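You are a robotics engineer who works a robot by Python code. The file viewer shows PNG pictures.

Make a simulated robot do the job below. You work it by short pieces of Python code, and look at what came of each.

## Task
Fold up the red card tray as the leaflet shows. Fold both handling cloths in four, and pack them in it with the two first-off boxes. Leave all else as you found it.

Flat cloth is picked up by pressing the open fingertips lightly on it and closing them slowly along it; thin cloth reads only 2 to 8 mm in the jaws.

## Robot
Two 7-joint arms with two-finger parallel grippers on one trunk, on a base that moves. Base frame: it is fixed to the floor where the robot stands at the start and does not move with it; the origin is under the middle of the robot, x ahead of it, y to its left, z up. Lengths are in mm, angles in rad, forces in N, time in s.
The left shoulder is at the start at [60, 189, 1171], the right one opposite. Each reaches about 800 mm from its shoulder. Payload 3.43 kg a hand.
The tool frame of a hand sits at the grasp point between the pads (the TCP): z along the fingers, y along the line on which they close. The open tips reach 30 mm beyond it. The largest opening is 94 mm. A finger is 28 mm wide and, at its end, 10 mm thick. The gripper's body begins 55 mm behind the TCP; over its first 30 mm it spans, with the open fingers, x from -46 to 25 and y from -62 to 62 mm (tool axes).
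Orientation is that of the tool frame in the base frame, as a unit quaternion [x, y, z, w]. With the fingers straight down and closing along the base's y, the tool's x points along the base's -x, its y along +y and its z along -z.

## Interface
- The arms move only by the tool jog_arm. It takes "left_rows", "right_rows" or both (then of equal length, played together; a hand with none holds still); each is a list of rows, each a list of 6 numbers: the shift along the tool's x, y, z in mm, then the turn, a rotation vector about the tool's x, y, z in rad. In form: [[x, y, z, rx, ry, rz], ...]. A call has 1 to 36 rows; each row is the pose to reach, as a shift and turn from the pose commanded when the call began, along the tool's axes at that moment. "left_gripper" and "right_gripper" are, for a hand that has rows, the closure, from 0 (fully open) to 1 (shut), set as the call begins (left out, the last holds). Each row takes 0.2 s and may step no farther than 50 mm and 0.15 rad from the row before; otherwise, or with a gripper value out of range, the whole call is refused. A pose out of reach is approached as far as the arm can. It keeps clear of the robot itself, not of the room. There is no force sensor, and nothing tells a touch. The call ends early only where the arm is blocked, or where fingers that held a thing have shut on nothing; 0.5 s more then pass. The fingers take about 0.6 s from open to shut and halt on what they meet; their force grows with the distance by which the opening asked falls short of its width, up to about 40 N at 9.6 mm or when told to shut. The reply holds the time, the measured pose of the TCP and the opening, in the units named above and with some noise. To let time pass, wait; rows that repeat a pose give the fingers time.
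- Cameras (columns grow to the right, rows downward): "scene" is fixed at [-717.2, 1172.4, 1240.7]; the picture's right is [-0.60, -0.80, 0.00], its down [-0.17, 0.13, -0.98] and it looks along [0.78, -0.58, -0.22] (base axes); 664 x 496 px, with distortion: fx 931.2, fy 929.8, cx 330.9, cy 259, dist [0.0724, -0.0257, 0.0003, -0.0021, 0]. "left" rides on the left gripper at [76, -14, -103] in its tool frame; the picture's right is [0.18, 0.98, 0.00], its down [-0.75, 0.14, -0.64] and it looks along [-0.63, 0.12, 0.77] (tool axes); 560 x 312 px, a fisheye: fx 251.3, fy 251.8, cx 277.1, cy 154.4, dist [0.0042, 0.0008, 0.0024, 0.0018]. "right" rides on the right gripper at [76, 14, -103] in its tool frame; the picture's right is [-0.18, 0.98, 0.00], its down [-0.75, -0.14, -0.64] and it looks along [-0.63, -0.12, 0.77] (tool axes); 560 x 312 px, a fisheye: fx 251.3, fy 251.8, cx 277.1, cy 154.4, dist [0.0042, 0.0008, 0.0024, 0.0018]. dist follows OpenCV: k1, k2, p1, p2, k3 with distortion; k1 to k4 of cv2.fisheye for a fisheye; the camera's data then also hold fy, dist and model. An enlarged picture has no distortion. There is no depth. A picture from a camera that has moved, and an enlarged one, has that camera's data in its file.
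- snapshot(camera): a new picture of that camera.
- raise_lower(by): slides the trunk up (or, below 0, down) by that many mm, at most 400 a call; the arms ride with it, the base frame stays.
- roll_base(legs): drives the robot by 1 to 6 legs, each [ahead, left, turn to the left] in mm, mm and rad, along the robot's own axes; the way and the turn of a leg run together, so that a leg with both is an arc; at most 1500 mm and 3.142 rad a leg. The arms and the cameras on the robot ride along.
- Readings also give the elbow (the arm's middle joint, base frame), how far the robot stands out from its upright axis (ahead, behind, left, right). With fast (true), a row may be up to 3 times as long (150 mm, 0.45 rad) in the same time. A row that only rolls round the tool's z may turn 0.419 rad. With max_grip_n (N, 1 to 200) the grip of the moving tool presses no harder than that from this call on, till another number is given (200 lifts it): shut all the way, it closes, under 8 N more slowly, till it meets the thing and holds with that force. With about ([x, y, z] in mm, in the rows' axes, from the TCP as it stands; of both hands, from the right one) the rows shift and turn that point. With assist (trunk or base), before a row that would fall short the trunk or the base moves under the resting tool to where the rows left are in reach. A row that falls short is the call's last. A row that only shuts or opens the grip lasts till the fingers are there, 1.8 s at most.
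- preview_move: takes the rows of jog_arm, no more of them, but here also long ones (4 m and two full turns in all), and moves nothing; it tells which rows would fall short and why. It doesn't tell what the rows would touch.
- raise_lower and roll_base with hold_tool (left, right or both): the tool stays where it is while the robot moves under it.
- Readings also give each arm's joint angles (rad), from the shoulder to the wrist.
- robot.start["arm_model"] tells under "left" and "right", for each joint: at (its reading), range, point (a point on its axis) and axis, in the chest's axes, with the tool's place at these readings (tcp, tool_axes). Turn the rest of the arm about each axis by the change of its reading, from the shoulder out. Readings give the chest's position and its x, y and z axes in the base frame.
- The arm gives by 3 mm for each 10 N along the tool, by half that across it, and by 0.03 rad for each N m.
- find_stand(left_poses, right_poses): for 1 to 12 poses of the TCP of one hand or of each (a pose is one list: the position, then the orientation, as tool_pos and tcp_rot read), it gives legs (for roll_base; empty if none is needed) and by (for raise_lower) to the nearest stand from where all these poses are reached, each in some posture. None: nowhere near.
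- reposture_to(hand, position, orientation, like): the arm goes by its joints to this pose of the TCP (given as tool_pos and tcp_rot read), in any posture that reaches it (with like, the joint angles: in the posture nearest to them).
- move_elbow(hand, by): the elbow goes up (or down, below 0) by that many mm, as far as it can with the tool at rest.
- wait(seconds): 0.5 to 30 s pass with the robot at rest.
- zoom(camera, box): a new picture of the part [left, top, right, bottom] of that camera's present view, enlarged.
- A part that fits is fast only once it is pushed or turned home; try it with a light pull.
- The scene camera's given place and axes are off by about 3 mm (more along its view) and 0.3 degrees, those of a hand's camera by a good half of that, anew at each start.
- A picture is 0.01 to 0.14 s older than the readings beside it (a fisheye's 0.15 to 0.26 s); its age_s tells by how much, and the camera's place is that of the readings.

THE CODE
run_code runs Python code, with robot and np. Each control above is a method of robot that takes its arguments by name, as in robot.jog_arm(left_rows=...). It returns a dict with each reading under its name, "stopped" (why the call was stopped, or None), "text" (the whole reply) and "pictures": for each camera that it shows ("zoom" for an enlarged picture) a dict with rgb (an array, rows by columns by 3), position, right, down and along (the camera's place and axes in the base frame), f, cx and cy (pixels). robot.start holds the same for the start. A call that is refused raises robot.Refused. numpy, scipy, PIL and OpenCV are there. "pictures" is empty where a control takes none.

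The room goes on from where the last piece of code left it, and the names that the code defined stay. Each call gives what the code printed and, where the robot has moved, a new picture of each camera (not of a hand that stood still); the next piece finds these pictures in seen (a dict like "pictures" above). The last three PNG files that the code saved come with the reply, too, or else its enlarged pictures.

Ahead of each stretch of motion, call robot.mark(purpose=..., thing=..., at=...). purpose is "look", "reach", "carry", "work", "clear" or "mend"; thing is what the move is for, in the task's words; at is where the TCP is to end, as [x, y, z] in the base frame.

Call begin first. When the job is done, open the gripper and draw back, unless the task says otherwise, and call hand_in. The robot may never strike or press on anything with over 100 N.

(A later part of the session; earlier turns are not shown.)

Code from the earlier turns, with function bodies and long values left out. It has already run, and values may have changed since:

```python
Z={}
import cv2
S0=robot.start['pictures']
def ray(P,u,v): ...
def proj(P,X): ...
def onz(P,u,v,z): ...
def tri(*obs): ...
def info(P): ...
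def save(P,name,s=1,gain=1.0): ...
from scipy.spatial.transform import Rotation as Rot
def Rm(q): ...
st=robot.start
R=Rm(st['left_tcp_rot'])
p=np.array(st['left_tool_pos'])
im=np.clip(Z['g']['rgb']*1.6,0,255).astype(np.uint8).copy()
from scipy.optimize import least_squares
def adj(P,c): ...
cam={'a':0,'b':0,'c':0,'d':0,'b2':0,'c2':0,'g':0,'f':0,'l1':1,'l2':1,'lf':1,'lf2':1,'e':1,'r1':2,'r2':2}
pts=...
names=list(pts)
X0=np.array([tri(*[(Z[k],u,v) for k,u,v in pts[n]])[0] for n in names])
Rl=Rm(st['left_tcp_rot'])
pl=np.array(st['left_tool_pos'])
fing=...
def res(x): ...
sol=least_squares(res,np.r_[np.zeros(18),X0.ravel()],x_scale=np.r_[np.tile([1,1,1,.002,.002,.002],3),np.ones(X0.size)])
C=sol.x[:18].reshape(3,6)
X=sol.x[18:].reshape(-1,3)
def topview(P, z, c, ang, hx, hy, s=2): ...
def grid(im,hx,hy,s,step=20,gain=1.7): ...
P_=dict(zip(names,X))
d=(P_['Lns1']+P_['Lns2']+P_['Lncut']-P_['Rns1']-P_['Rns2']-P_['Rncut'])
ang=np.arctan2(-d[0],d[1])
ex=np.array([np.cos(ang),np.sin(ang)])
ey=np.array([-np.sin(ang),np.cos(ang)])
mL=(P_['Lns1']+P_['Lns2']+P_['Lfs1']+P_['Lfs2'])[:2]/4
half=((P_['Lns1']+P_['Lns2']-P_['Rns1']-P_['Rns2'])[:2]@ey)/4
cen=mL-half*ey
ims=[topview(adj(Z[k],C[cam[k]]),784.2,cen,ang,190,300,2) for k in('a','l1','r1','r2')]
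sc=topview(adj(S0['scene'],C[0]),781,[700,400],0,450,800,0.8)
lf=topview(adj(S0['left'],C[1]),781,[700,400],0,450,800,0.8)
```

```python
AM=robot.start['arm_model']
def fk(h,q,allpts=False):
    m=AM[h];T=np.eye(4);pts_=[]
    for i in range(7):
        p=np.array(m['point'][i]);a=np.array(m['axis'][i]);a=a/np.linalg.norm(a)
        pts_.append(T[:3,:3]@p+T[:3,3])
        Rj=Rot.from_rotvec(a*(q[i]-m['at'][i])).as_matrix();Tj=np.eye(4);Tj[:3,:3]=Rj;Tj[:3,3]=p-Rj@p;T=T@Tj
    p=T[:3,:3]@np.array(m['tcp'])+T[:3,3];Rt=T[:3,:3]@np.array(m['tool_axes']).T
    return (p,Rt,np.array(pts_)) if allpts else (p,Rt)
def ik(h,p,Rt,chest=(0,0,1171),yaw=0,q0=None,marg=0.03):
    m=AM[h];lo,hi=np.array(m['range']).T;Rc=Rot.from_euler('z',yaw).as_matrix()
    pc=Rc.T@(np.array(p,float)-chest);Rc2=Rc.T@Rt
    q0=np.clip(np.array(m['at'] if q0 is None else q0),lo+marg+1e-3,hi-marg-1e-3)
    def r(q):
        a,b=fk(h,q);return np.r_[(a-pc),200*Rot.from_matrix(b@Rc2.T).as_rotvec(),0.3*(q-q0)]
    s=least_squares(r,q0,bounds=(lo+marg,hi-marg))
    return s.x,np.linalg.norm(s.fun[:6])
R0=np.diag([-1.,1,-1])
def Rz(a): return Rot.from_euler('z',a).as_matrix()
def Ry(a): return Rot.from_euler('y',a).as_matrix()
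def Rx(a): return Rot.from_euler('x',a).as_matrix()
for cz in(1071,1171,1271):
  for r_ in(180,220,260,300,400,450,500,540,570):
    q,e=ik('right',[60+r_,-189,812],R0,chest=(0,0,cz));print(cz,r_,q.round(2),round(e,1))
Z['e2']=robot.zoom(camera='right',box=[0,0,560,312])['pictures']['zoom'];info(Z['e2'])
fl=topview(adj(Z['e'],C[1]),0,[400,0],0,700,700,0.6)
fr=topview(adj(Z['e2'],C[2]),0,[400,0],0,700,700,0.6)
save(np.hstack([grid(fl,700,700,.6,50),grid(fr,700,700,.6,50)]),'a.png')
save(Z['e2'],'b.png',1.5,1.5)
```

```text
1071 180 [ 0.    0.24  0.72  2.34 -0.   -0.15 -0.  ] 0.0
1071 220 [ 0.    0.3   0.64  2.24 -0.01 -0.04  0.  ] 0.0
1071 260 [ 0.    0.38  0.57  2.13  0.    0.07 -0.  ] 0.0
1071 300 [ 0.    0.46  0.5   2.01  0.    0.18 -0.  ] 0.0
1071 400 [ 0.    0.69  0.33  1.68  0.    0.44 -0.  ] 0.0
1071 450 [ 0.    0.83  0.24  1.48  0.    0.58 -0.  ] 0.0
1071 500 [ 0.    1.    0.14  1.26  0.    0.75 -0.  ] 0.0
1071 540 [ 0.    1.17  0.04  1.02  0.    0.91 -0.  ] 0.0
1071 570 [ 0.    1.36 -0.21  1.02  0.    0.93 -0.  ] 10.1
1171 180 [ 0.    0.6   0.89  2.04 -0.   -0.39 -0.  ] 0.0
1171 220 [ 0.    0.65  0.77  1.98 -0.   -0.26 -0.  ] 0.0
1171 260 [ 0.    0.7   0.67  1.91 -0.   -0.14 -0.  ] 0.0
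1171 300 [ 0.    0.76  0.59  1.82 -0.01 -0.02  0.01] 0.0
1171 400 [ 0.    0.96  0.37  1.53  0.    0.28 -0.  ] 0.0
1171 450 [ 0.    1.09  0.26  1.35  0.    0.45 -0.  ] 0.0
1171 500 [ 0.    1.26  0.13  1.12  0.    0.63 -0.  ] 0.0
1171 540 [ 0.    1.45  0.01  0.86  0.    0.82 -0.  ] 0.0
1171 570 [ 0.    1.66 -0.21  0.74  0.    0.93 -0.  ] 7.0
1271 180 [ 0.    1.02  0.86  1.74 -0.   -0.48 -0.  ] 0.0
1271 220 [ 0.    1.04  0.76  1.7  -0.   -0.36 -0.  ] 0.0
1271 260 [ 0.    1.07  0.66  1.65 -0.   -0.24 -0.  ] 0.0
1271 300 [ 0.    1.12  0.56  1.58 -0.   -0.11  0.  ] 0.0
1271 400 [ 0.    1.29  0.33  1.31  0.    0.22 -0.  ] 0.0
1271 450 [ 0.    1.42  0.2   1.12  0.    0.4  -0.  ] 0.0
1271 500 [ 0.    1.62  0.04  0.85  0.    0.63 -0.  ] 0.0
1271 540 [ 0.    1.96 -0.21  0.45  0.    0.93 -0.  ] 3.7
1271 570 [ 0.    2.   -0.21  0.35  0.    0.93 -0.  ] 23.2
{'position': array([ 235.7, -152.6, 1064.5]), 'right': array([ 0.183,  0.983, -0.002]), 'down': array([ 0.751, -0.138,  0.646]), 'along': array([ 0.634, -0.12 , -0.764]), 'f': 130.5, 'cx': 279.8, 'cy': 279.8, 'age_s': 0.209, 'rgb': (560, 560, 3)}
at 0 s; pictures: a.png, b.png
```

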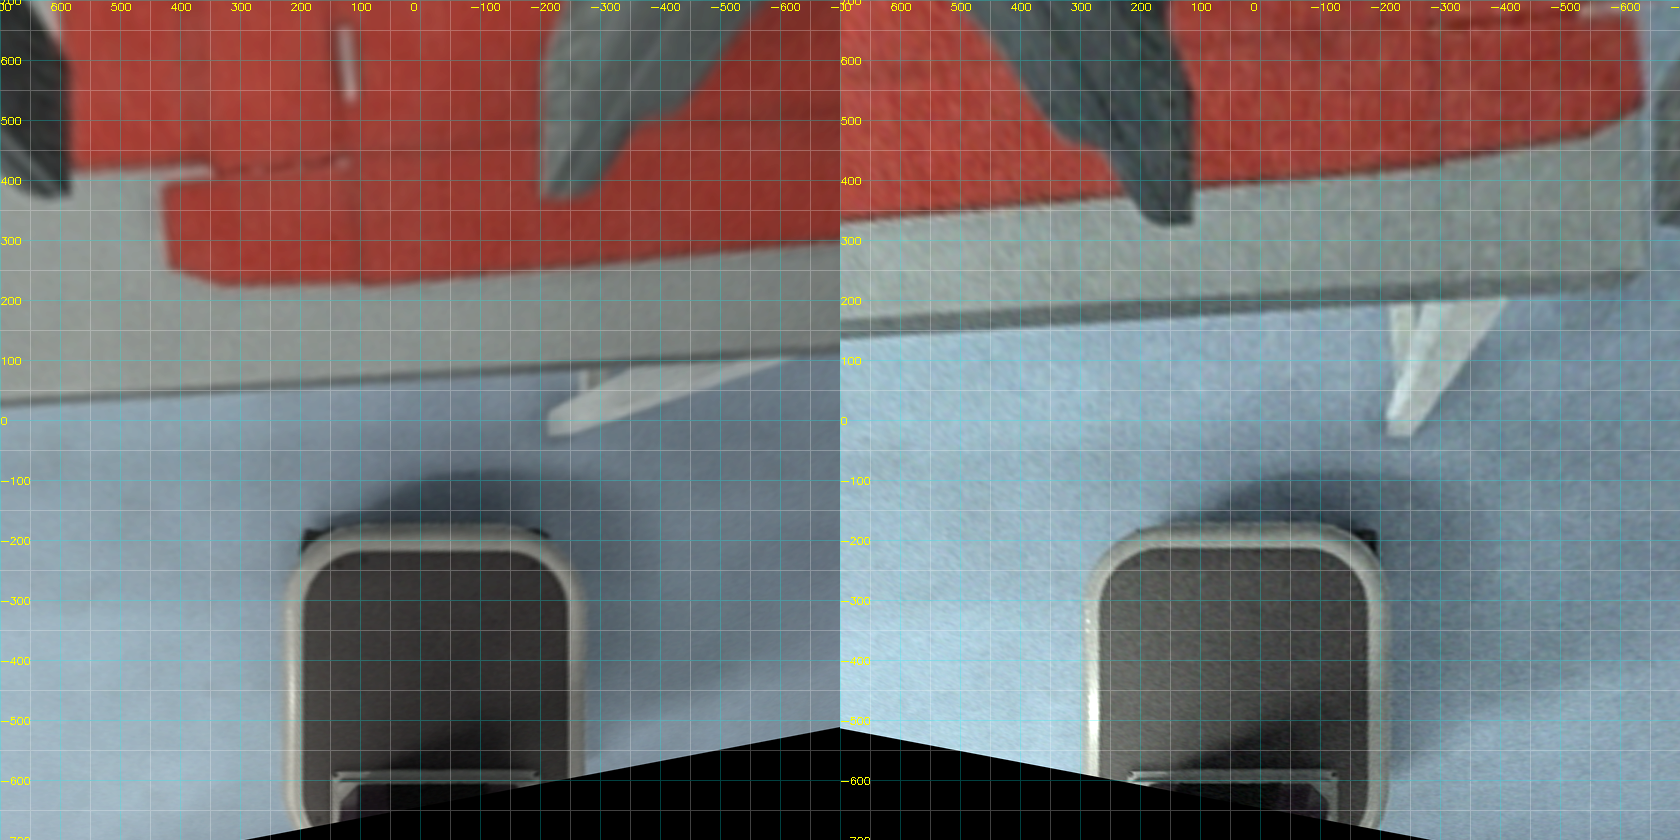

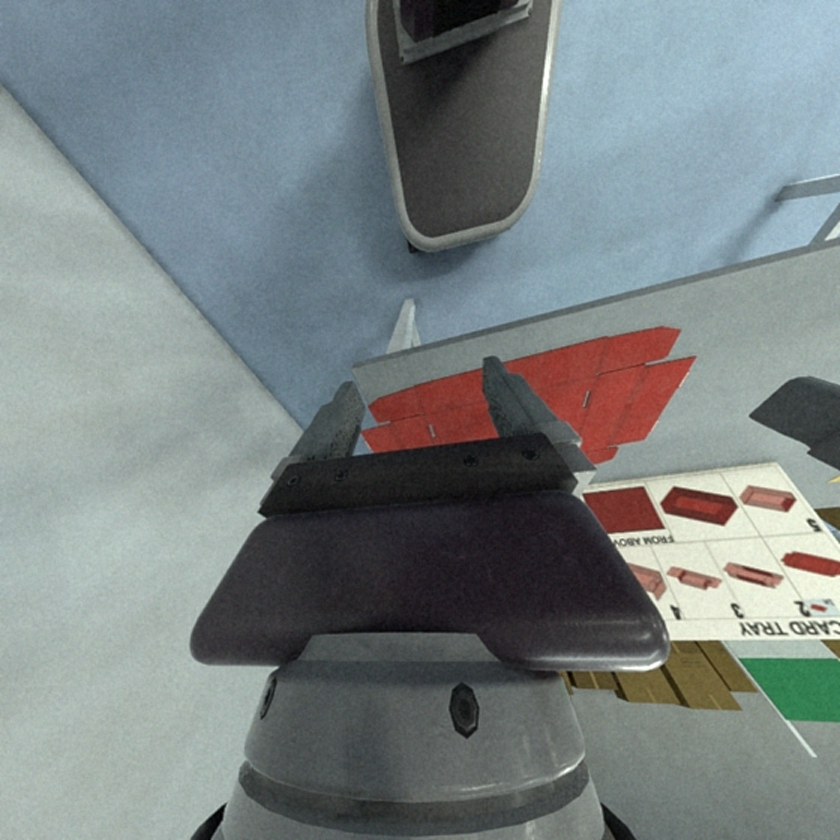

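```python
from scipy.spatial.transform import Slerp, RotationSpline
from scipy.interpolate import PchipInterpolator
cmd={};last={}
def meas(r,h): return np.array(r[h+'_tool_pos'],float),Rm(r[h+'_tcp_rot'])
def sync(r,hs=('left','right')):
    for h in hs: cmd[h]=meas(r,h)
def rep(r):
    last['r']=r
    s='t=%.1f stopped=%s'%(r['time_s'],r['stopped'])
    for h in('left','right'):
        p,Rr=meas(r,h)
        s+='\n %s p=%s w=%.1f q=%s'%(h,p.round(1),r[h+'_gripper_width'],np.round(r[h+'_joint angles'],2))
        if h in cmd: s+=' dp=%s dr=%s'%((p-cmd[h][0]).round(1),Rot.from_matrix(Rr@cmd[h][1].T).as_rotvec().round(3))
    print(s)
    extra=[l for l in r['text'].split('\n') if not any(l.startswith(k) for k in('time_s','left_','right_','trunk travel','robot x','stands out','chest'))]
    if extra: print(' '.join(extra))
robot.mark(purpose='reach',thing='red card tray',at=[485,128,999])
r=robot.roll_base(legs=[[150,30,0]])
print(r['text']); sync(r); last['r']=r
```

```text
time_s: 2.0
left_tool_pos: [484.6, 127.9, 1000.1]
left_tcp_rot: [0.001, 1.0, 0.001, -0.003]
left_gripper_width: 94.0
left_joint angles: [-0.319, 0.154, 0.464, 2.093, 0.002, 0.435, 0.318]
left_elbow: [348.0, 173.1, 1436.9]
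right_tool_pos: [462.4, -137.9, 962.5]
right_tcp_rot: [0.001, 1.0, -0.001, 0.003]
right_gripper_width: 94.0
right_joint angles: [-0.087, 0.209, 0.487, 2.236, -0.012, 0.204, 0.099]
right_elbow: [371.1, -145.0, 1426.0]
trunk travel left (down, up): [-743.0, 247.0]
robot x, y, heading: [146.3, 29.0, 0.002]
stands out: [390.0, 260.0, 270.0, 260.0]
chest position: [151.1, 29.7, 1170.1]
chest axes: [[1.0, -0.0014, -0.0007], [0.0014, 1.0, 0.0002], [0.0007, -0.0002, 1.0]]
at 2 s; pictures: scene, right, left
```

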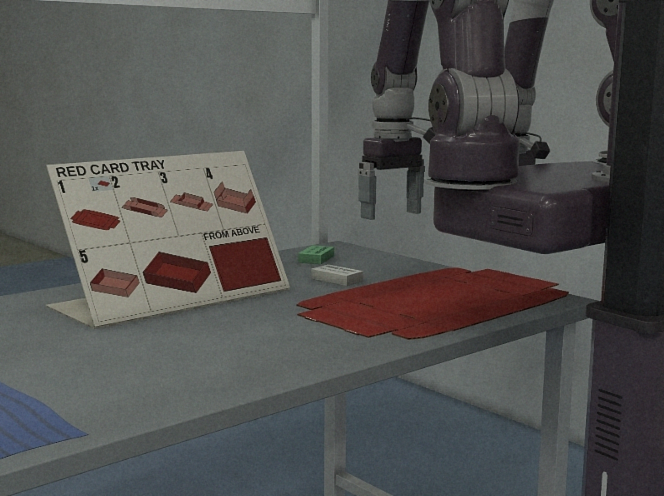

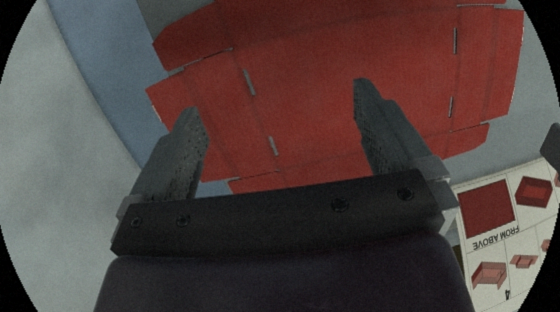

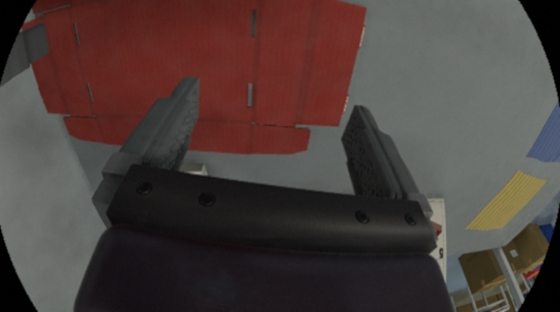

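```python
r1=last['r']
for k,t,u,v in[('lf',[14,47,30],216,164),('lf',[-14,47,30],123,365),('lf2',[14,-47,30],657,224),('lf2',[-14,-47,30],663,445)]:
    print(t,proj(Z[k],pl+Rl@np.array(t))[0].round(1),np.array([u,v])/1.5,Z[k]['f'])
B={'c':np.array([cen[0],cen[1],784.2]),'a':ang}
def W(x,y,z=0): # blank frame (z=0: top face of the base) -> base frame
    return B['c']+Rz(B['a'])@np.array([x,y,z],float)
def toB(p): return Rz(-B['a'])@(np.array(p,float)-B['c'])
def flat_lines():
    L=[]
    for sx in(1,-1):
        for sy in(1,-1):
            L.append([(0,0)][:0]+[(sx*a,sy*b) for a,b in[(159.7,0),(159.7,140),(158,140),(153.5,206),(142,231.3),(104,231.3),(100,227.5),(100,140)]])
            L.append([(sx*a,sy*b) for a,b in[(98.5,141),(98.5,206.3),(94.5,206.3),(91.3,273.5),(0,273.5)]])
            L.append([(sx*a,sy*b) for a,b in[(33.3,134),(69.6,134),(69.6,138.3),(33.3,138.3),(33.3,134)]])
    return L
def draw(P,lines3,s=1.5,gain=1.6,col=(0,255,255)):
    im=cv2.resize(np.clip(P['rgb']*gain,0,255).astype(np.uint8),None,fx=s,fy=s,interpolation=cv2.INTER_CUBIC)
    for l in lines3:
        l=np.array(l,float);q=np.vstack([np.linspace(l[i],l[i+1],6) for i in range(len(l)-1)])
        if P.get('model')!='fisheye' and (((q-P['position'])@P['along'])<5).any(): continue
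        uv=(proj(P,q)+.5)*s-.5
        cv2.polylines(im,[np.int32(np.clip(uv,-1e4,1e4)*16)],False,col,1,cv2.LINE_AA,4)
    return im
FL=[[W(*p) for p in l] for l in flat_lines()]
Z['l3']=robot.zoom(camera='left',box=[170,0,380,190])['pictures']['zoom']
Z['r3']=robot.zoom(camera='right',box=[150,0,380,200])['pictures']['zoom']
Z['r4']=robot.zoom(camera='right',box=[370,0,540,170])['pictures']['zoom']
save(draw(adj(Z['l3'],C[1]),FL),'a.png');save(draw(adj(Z['r3'],C[2]),FL),'b.png');save(draw(adj(Z['r4'],C[2]),FL),'c.png')
```

```text
[14, 47, 30] [143.2 117.9] [144.    109.333] 928.7
[-14, 47, 30] [ 82.1 254.7] [ 82.    243.333] 928.7
[14, -47, 30] [449.3 160.6] [438.    149.333] 876.7
[-14, -47, 30] [451.6 310.3] [442.    296.667] 876.7
at 2 s; pictures: a.png, b.png, c.png
```

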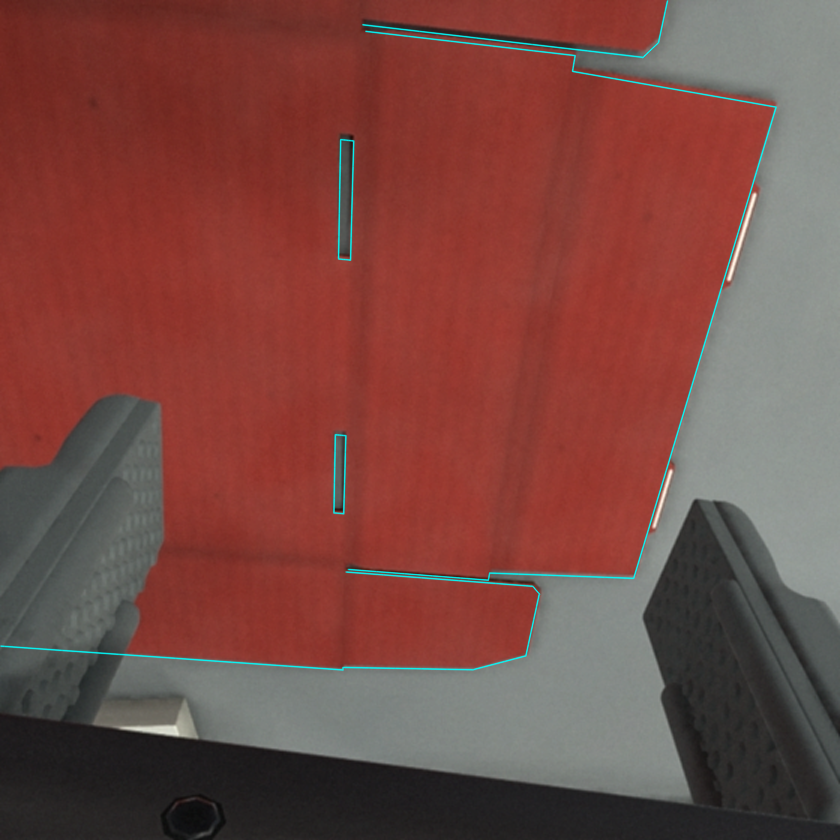

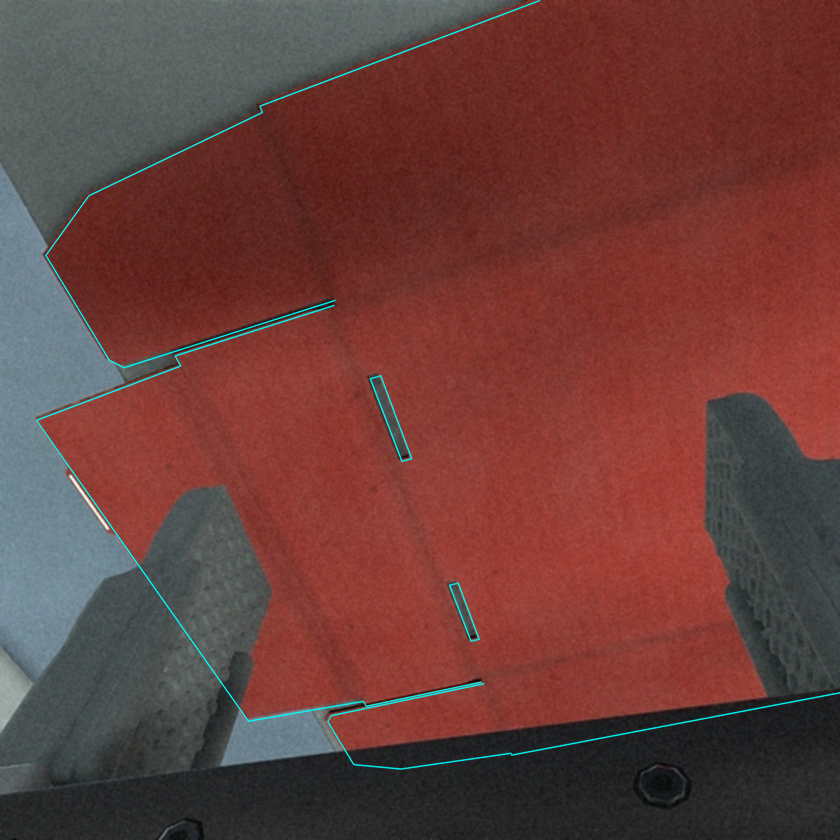

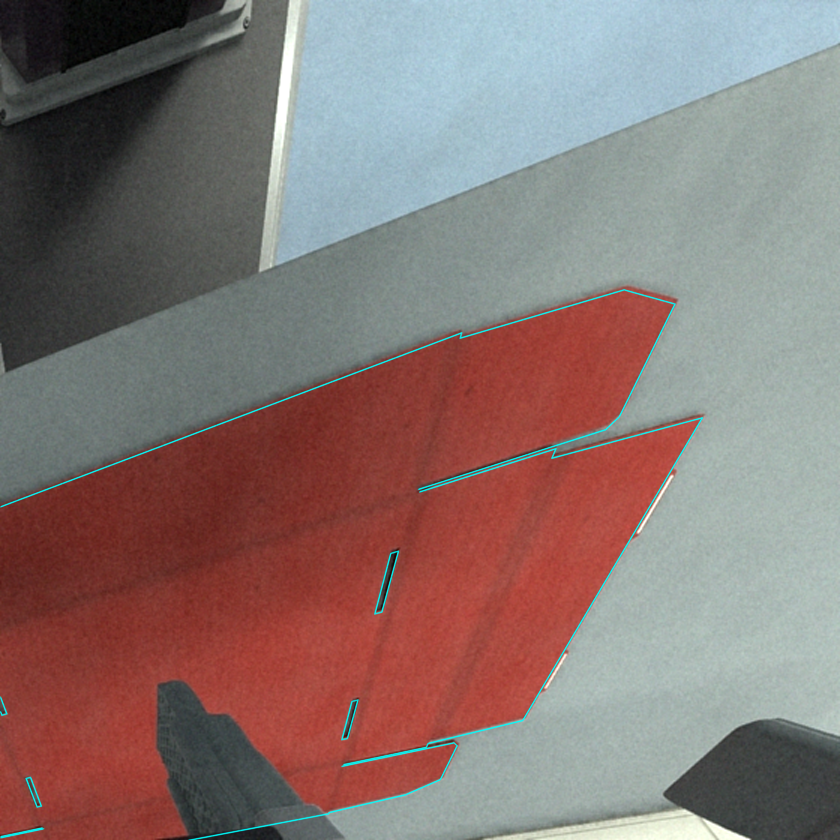

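```python
def spline(wps,n,ease=True,wts=None):
    # wps: list of (p,R), first = present pose; returns n poses along a smooth path
    P=np.array([w[0] for w in wps],float);Rs=Rot.from_matrix(np.array([w[1] for w in wps]))
    d=np.linalg.norm(np.diff(P,axis=0),axis=1);a=(Rs[1:]*Rs[:-1].inv()).magnitude()
    seg=np.maximum(np.maximum(d,a*200),1e-3) if wts is None else np.array(wts,float)
    s=np.r_[0,np.cumsum(seg)];s/=s[-1]
    t=np.arange(1,n+1)/n
    if ease: t=0.45*t+0.55*(3*t**2-2*t**3)
    t=np.clip(t,0,1)
    pp=PchipInterpolator(s,P)(t);rr=Slerp(s,Rs)(t).as_matrix()
    return [(pp[i],rr[i]) for i in range(n)]
def rows_of(h,poses):
    p0,R0_=cmd[h]
    return [[float(v) for v in np.r_[R0_.T@(p-p0),Rot.from_matrix(R0_.T@Rr).as_rotvec()]] for p,Rr in poses]
def steps_ok(h,poses,dm=49,am=0.148):
    prev=cmd[h]
    for p,Rr in poses:
        rv=Rot.from_matrix(prev[1].T@Rr).as_rotvec()
        if np.linalg.norm(p-prev[0])>dm or np.linalg.norm(rv)>am: return False
        prev=(p,Rr)
    return True
def plan(L=None,R=None,v=35,nmin=2,wl=None,wr=None,ease=True):
    for n in range(nmin,37):
        out={}
        if L: out['left']=spline([cmd['left']]+L,n,ease,wl)
        if R: out['right']=spline([cmd['right']]+R,n,ease,wr)
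        if all(steps_ok(h,out[h],min(v,49)) for h in out): return out
    raise ValueError('too long')
def preview(pl_):
    r=robot.preview_move(**{h+'_rows':rows_of(h,pl_[h]) for h in pl_});print('preview:',r['text']);return r
def run(pl_,gl=None,gr=None,quiet=False,**kw):
    a={h+'_rows':rows_of(h,pl_[h]) for h in pl_}
    if gl is not None:a['left_gripper']=gl
    if gr is not None:a['right_gripper']=gr
    r=robot.jog_arm(**a,**kw)
    for h in pl_: cmd[h]=(np.array(pl_[h][-1][0]),np.array(pl_[h][-1][1]))
    last['r']=r
    if not quiet or r['stopped']: rep(r)
    return r
def RB(yaw=0,ty=0,tx=0): # tool down, turned by yaw in the blank's frame, then leaned about blank y (ty) and x (tx)
    return Rz(B['a'])@Rx(tx)@Ry(ty)@Rz(yaw)@R0
def at(pw,Rt,tp): return (np.array(pw,float)-Rt@np.array(tp,float),Rt)
D=np.pi/180
RL=RB();RR=RB(np.pi/2,-5*D)
tl=at(W(0,65,12),RL,[0,0,30]);tr=at(W(-168,-80,12),RR,[0,47,30])
pl_=plan(L=[tl],R=[(cmd['right'][0]*.3+tr[0]*.7+[0,0,5],Slerp([0,1],Rot.from_matrix([cmd['right'][1],RR]))(.8).as_matrix()),tr])
print(len(pl_['left']),tl[0],tr[0]);preview(pl_)
```

```text
15 [531.545  28.953 826.2  ] [ 422.058 -127.132  830.182]
preview: every row is in reach
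at 2 s; pictures: scene
```

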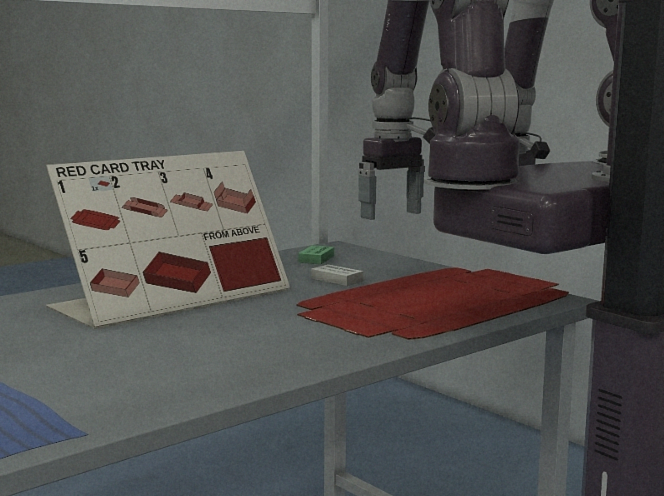

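```python
robot.mark(purpose='reach',thing='red card tray',at=[float(v) for v in tr[0]])
r=run(pl_)
Z['s1']=robot.zoom(camera='scene',box=[400,230,540,340])['pictures']['zoom']
Z['l5']=robot.zoom(camera='left',box=[130,0,420,200])['pictures']['zoom']
Z['r5']=robot.zoom(camera='right',box=[130,0,420,200])['pictures']['zoom']
print(Z['l5']['position'],r['pictures']['left']['position'])
save(draw(adj(Z['s1'],C[0]),FL),'a.png');save(draw(Z['l5'],FL),'b.png');save(draw(Z['r5'],FL),'c.png')
```

```text
t=6.2 stopped=None
 left p=[531.3  28.2 826.8] w=94.0 q=[-0.53  0.79  0.54  1.58 -0.    0.24  0.63] dp=[-0.2 -0.8  0.6] dr=[ 0.002  0.002 -0.001]
 right p=[ 421.7 -127.1  830.6] w=94.0 q=[-0.16 -0.13  1.65  1.54 -0.93  0.   -0.58] dp=[-0.4  0.   0.4] dr=[0.001 0.008 0.001]
left joints allow a turn about the tool's z of: [3.491, -2.269] right joints allow a turn about the tool's z of: [6.283, -4.363]
Traceback (most recent call last):
  File "code13", line 7, in <module>
    print(Z['l5']['position'],r['pictures']['left']['position'])
                              ~~~~~~~~~~~~~^^^^^^^^
KeyError: 'left'
at 6 s; pictures: scene, right, left, 029_zoom.png, 030_zoom.png, 031_zoom.png
```

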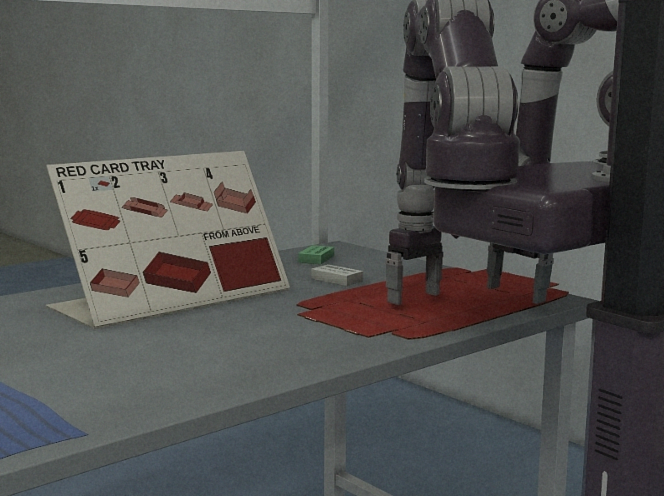

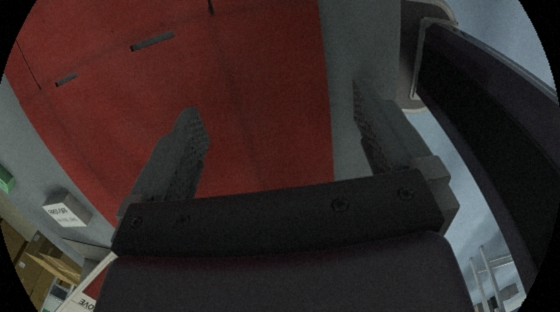

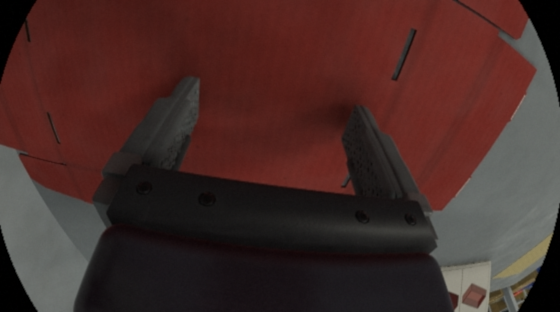

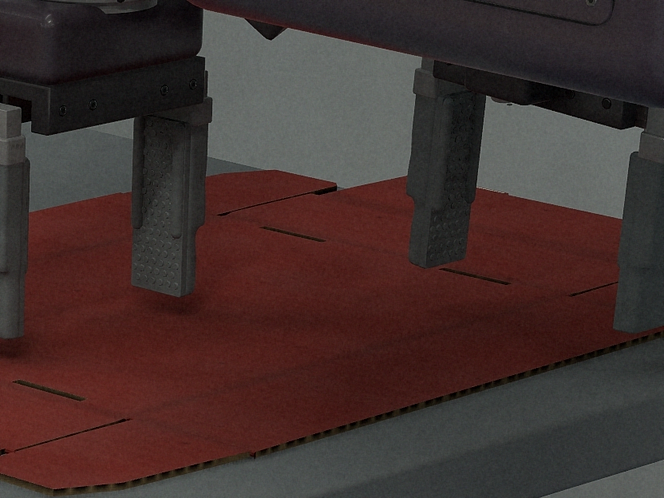

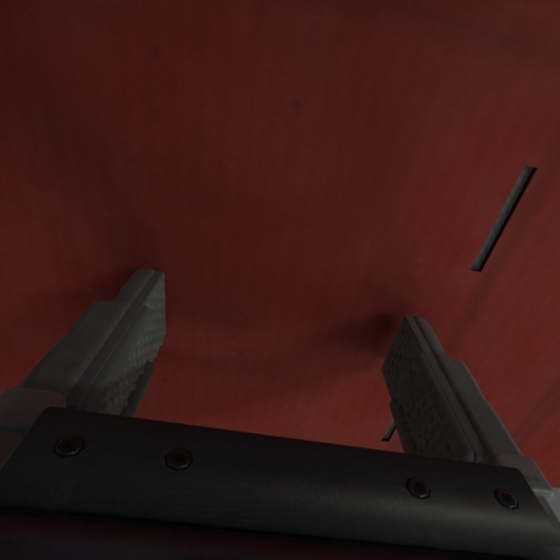

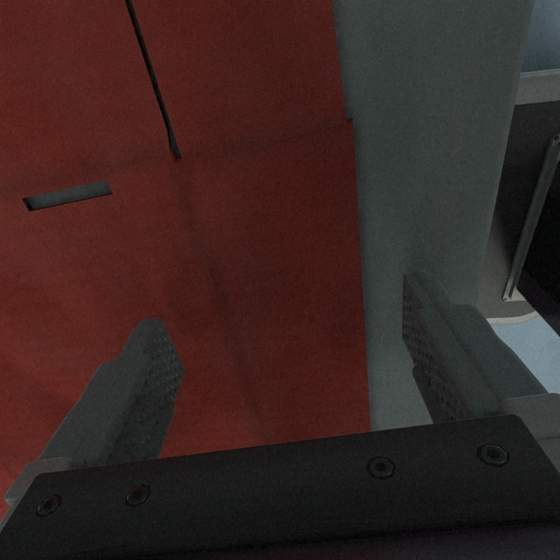

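```python
from scipy.ndimage import map_coordinates, gaussian_filter
def redness(P):
    a=gaussian_filter(P['rgb'].astype(float),(0.7,0.7,0))
    return (a[...,0]-0.5*(a[...,1]+a[...,2]))/(a.sum(2)+20)
def samples(lines3,step=4):
    S=[]
    for l in lines3:
        l=np.array(l,float)
        for a,b in zip(l[:-1],l[1:]):
            L_=np.linalg.norm(b-a)
            if L_<3.5: continue
            n=max(2,int(L_/step))
            for t in (np.arange(n)+.5)/n: S.append(np.r_[a+(b-a)*t,(b-a)/L_])
    return np.array(S)
def find_edges(P,S,rng,mask=None,thr=0.03):
    red=redness(P);uv=proj(P,S[:,:3]);uv2=proj(P,S[:,:3]+S[:,3:]*.5);t=uv2-uv;t/=np.linalg.norm(t,axis=1)[:,None]+1e-9
    n=np.stack([-t[:,1],t[:,0]],1);H,Wd=red.shape
    ok=(uv[:,0]>rng+2)&(uv[:,0]<Wd-rng-3)&(uv[:,1]>rng+2)&(uv[:,1]<H-rng-3)&((S[:,:3]-P['position'])@P['along']>5)
    out=[];ds=np.arange(-rng,rng+.01,.5)
    for i in np.where(ok)[0]:
        q=uv[i]+ds[:,None]*n[i];v=map_coordinates(red,[q[:,1],q[:,0]],order=1);g=np.abs(np.gradient(v,.5))
        j=np.argmax(g*np.exp(-.5*(ds/(rng*1.0))**2))
        if g[j]>thr and 0<j<len(ds)-1: out.append((i,q[j],n[i]))
    return out
def fitcam(Ps,lines3,c0=np.zeros(6),rngs=(10,5,3),sp=3,sr=.008):
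    S=samples(lines3);c=np.array(c0,float)
    for rg in rngs:
        E=[find_edges(adj(P,c),S,max(2,rg*P['f']/400)) for P in Ps]
        def f(c):
            r=[]
            for P,e in zip(Ps,E):
                if not e: continue
                idx=[x[0] for x in e];r.append(((proj(adj(P,c),S[idx,:3])-np.array([x[1] for x in e]))*np.array([x[2] for x in e])).sum(1))
            return np.r_[np.concatenate(r),2*c[:3]/sp,2*c[3:]/sr]
        s=least_squares(f,c,loss='cauchy',f_scale=0.8,x_scale=[1,1,1,.003,.003,.003]);c=s.x
    print('fit',c.round(4),'n',len(s.fun),'med',np.median(np.abs(s.fun)).round(2))
    return c
cl=fitcam([seen['left'],Z['l5']],FL);cr=fitcam([seen['right'],Z['r5']],FL)
cl0=fitcam([Z['l3']],FL,C[1]);cr0=fitcam([Z['r3'],Z['r4']],FL,C[2])
r=last['r']
def tipfix(P,c,h,tp,u,v,r):
    p,Rr=meas(r,h);X=p+Rr@np.array(tp,float);dist=np.linalg.norm(X-P['position'])
    o,d=ray(adj(P,c),u,v);Y=o+d*dist;print(h,tp,'told',toB(X).round(1),'seen',toB(Y).round(1))
tipfix(Z['l5'],cl,'left',[14,47,30],404,316,r);tipfix(Z['l5'],cl,'left',[14,-47,30],164,272,r)
tipfix(Z['r5'],cr,'right',[14,47,30],403,275,r);tipfix(Z['r5'],cr,'right',[14,-47,30],161,319,r)
def fingers(p,Rr,w=94):
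    L=[]
    for s in(1,-1):
        a,b=s*w/2,s*(w/2+10)
        L.append([p+Rr@np.array(x,float) for x in[(14,a,0),(14,a,30),(14,b,30),(-14,b,30),(-14,a,30),(14,a,30),(-14,a,30),(-14,a,0)]])
    return L
save(draw(adj(Z['s1'],C[0]),FL+fingers(*meas(r,'left'))+fingers(*meas(r,'right'))),'a.png');save(draw(adj(seen['left'],cl),FL,2),'b.png');save(draw(adj(Z['r5'],cr),FL),'c.png')
```

```text
fit [ 0.824  1.283 -0.526 -0.003 -0.008  0.003] n 242 med 0.06
fit [-4.489 -2.057  0.21   0.002 -0.002 -0.001] n 227 med 0.28
fit [ 1.811 -0.291 -1.95   0.001 -0.013 -0.002] n 256 med 0.41
fit [-1.051  4.23   0.653 -0.001  0.001 -0.005] n 561 med 0.47
left [14, 47, 30] told [-14.3 111.3  12.7] seen [-13.6 111.4  11.6]
left [14, -47, 30] told [-14.4  17.3  12.5] seen [-14.3  16.6  12.1]
right [14, 47, 30] told [-168.6  -93.9   12.7] seen [-174.3  -95.5   13.1]
right [14, -47, 30] told [-74.9 -93.8  20.2] seen [-79.  -94.9  21. ]
at 6 s; pictures: a.png, b.png, c.png
```

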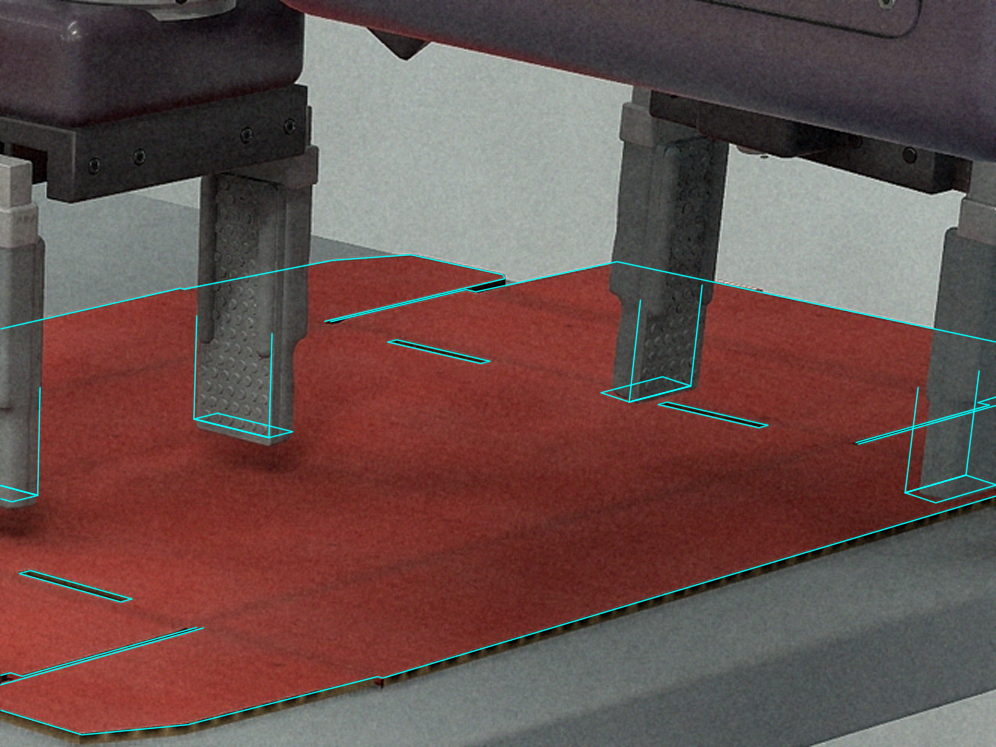

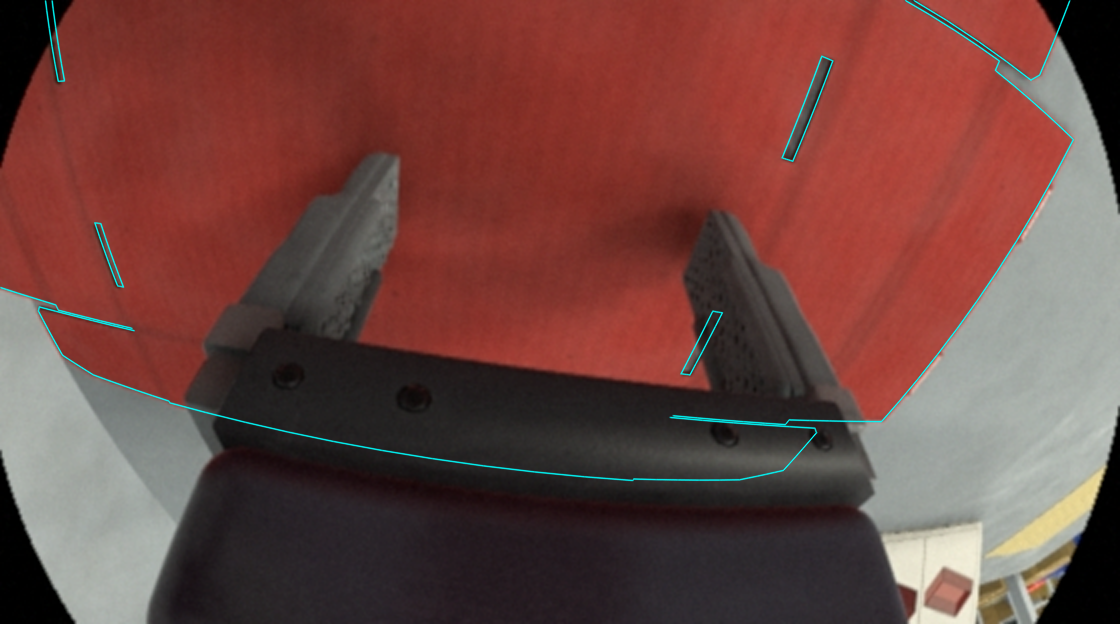

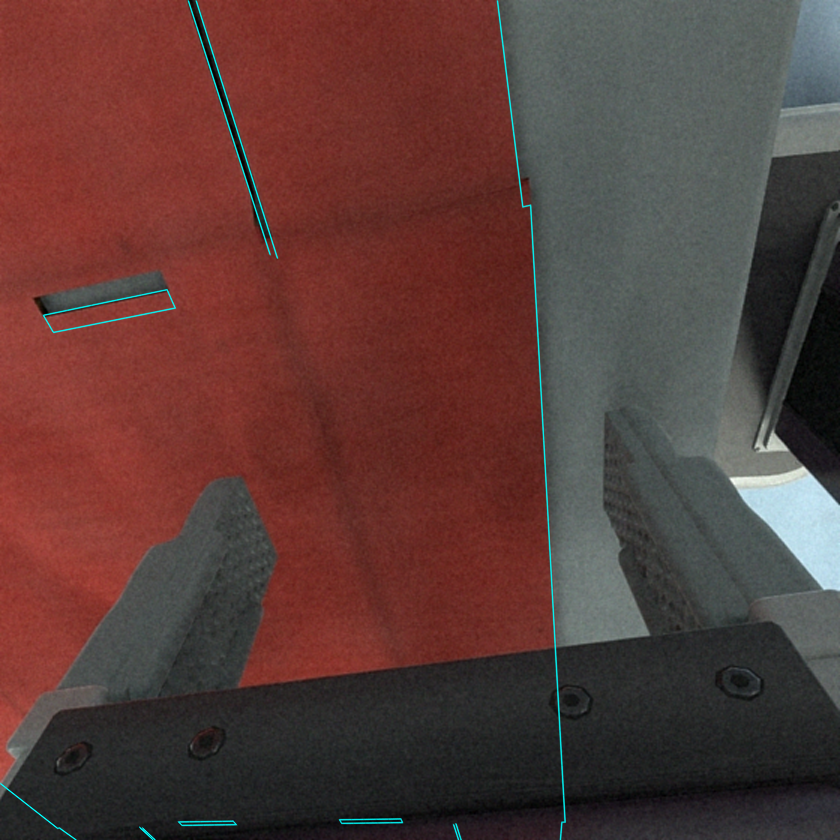

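```python
cr=fitcam([seen['right'],Z['r5']],FL,[-4,2.5,0,0,0,0],rngs=(4,3,2))
tipfix(Z['r5'],cr,'right',[14,47,30],403,275,r);tipfix(Z['r5'],cr,'right',[14,-47,30],161,319,r)
Z['r6']=robot.zoom(camera='right',box=[290,40,410,190])['pictures']['zoom']
print(Z['r6']['position'],Z['r5']['position'],seen['right']['position'])
save(draw(adj(seen['right'],cr),FL,2),'a.png');save(draw(adj(Z['r5'],cr),FL),'b.png');save(draw(adj(Z['r6'],cr),FL,gain=2.2),'c.png')
```

```text
fit [-4.884  2.708  0.79  -0.001 -0.001 -0.002] n 265 med 0.05
right [14, 47, 30] told [-168.6  -93.9   12.7] seen [-174.3  -91.1   13.6]
right [14, -47, 30] told [-74.9 -93.8  20.2] seen [-79.  -90.5  21.4]
[ 405.8 -204.9  931.8] [ 405.8 -204.9  931.8] [ 405.8 -204.9  931.8]
at 6 s; pictures: a.png, b.png, c.png
```

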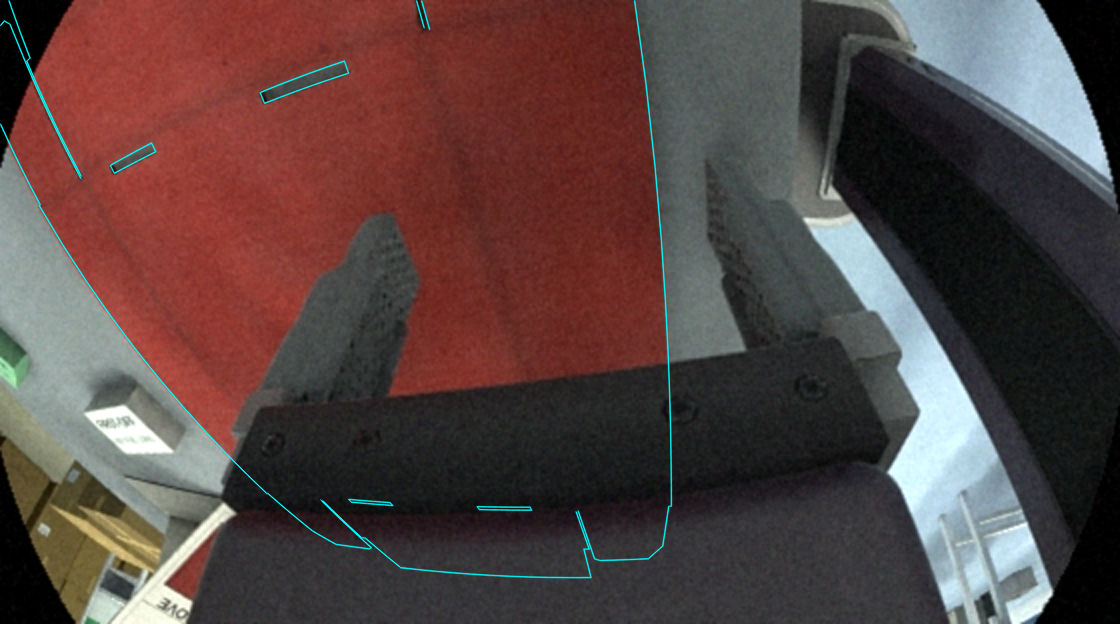

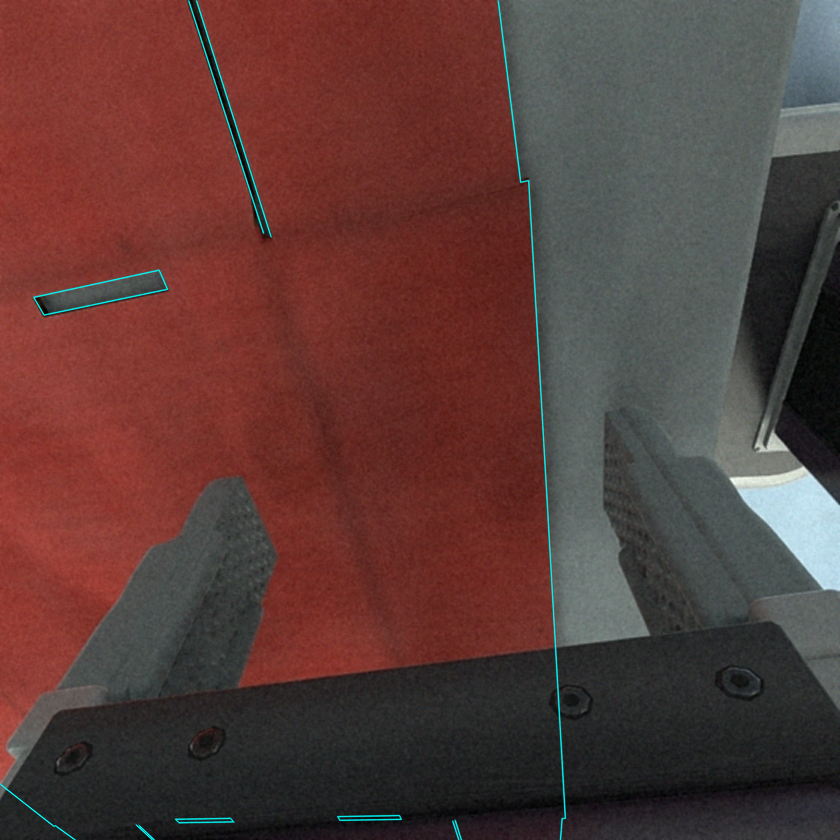

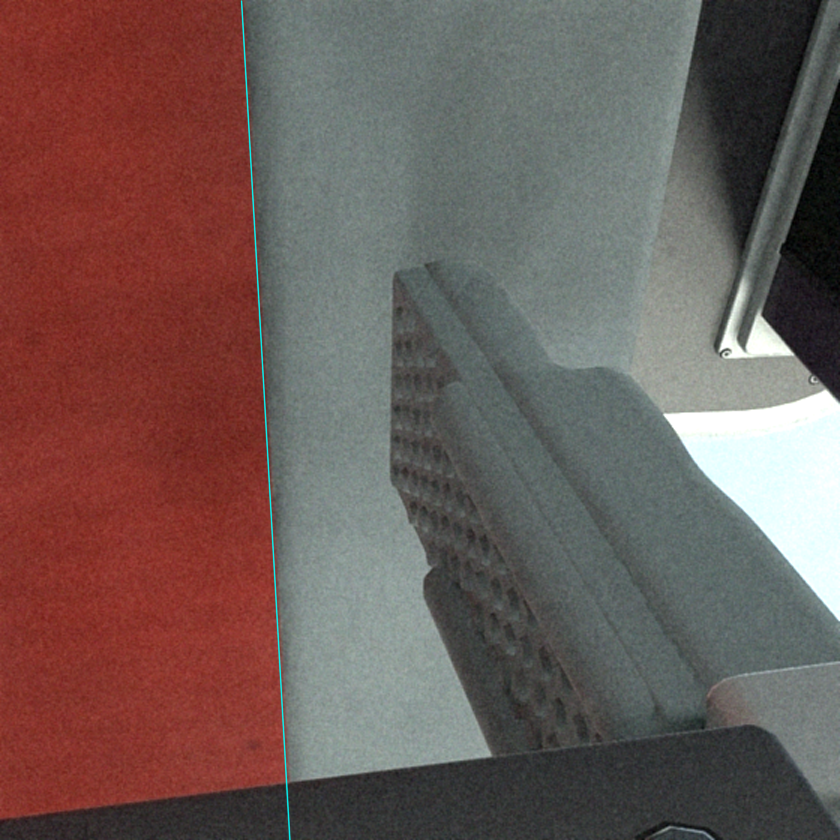

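```python
off={'left':np.array([0.3,0,-0.7]),'right':np.array([-5.0,3,1.0])}  # true - told, blank frame
def T(h,x,y,z,Rt,tp=(0,0,30)): return at(W(*(np.array([x,y,z],float)-off[h])),Rt,tp)
def tipB(h,tp=(0,0,30),r=None):
    p,Rr=meas(r or last['r'],h);return toB(p+Rr@np.array(tp,float))+off[h]
tl=T('left',0,65,-3.8,RL);tr=T('right',-163.5,-80,-2.8,RR,[0,47,30])
robot.mark(purpose='reach',thing='red card tray',at=[float(v) for v in tr[0]])
r=run(plan(L=[tl],R=[T('right',-164.5,-80,4,RR,[0,47,30]),tr],v=7))
print(tipB('left'),tipB('right',[0,47,30]))
Z['s1']=robot.zoom(camera='scene',box=[480,250,590,332])['pictures']['zoom']
Z['r6']=robot.zoom(camera='right',box=[290,40,410,190])['pictures']['zoom']
save(Z['s1'],'a.png',1.5,1.8);save(Z['r6'],'b.png',1.5,2)
```

```text
t=7.3 stopped=None
 left p=[531.8  28.7 817.3] w=94.0 q=[-0.53  0.82  0.54  1.55 -0.    0.23  0.63] dp=[ 0.6 -0.2  6.2] dr=[ 0.002  0.002 -0.001]
 right p=[ 431.1 -128.8  816. ] w=94.0 q=[-0.14 -0.04  1.66  1.44 -0.94  0.   -0.59] dp=[-0.7  0.4  1.6] dr=[-0.     0.007  0.001]
left joints allow a turn about the tool's z of: [3.491, -2.269] right joints allow a turn about the tool's z of: [0.0, 0.0]
[ 0.473 64.787  2.4  ] [-164.379  -79.564   -0.892]
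at 7 s; pictures: scene, right, left, a.png, b.png
```

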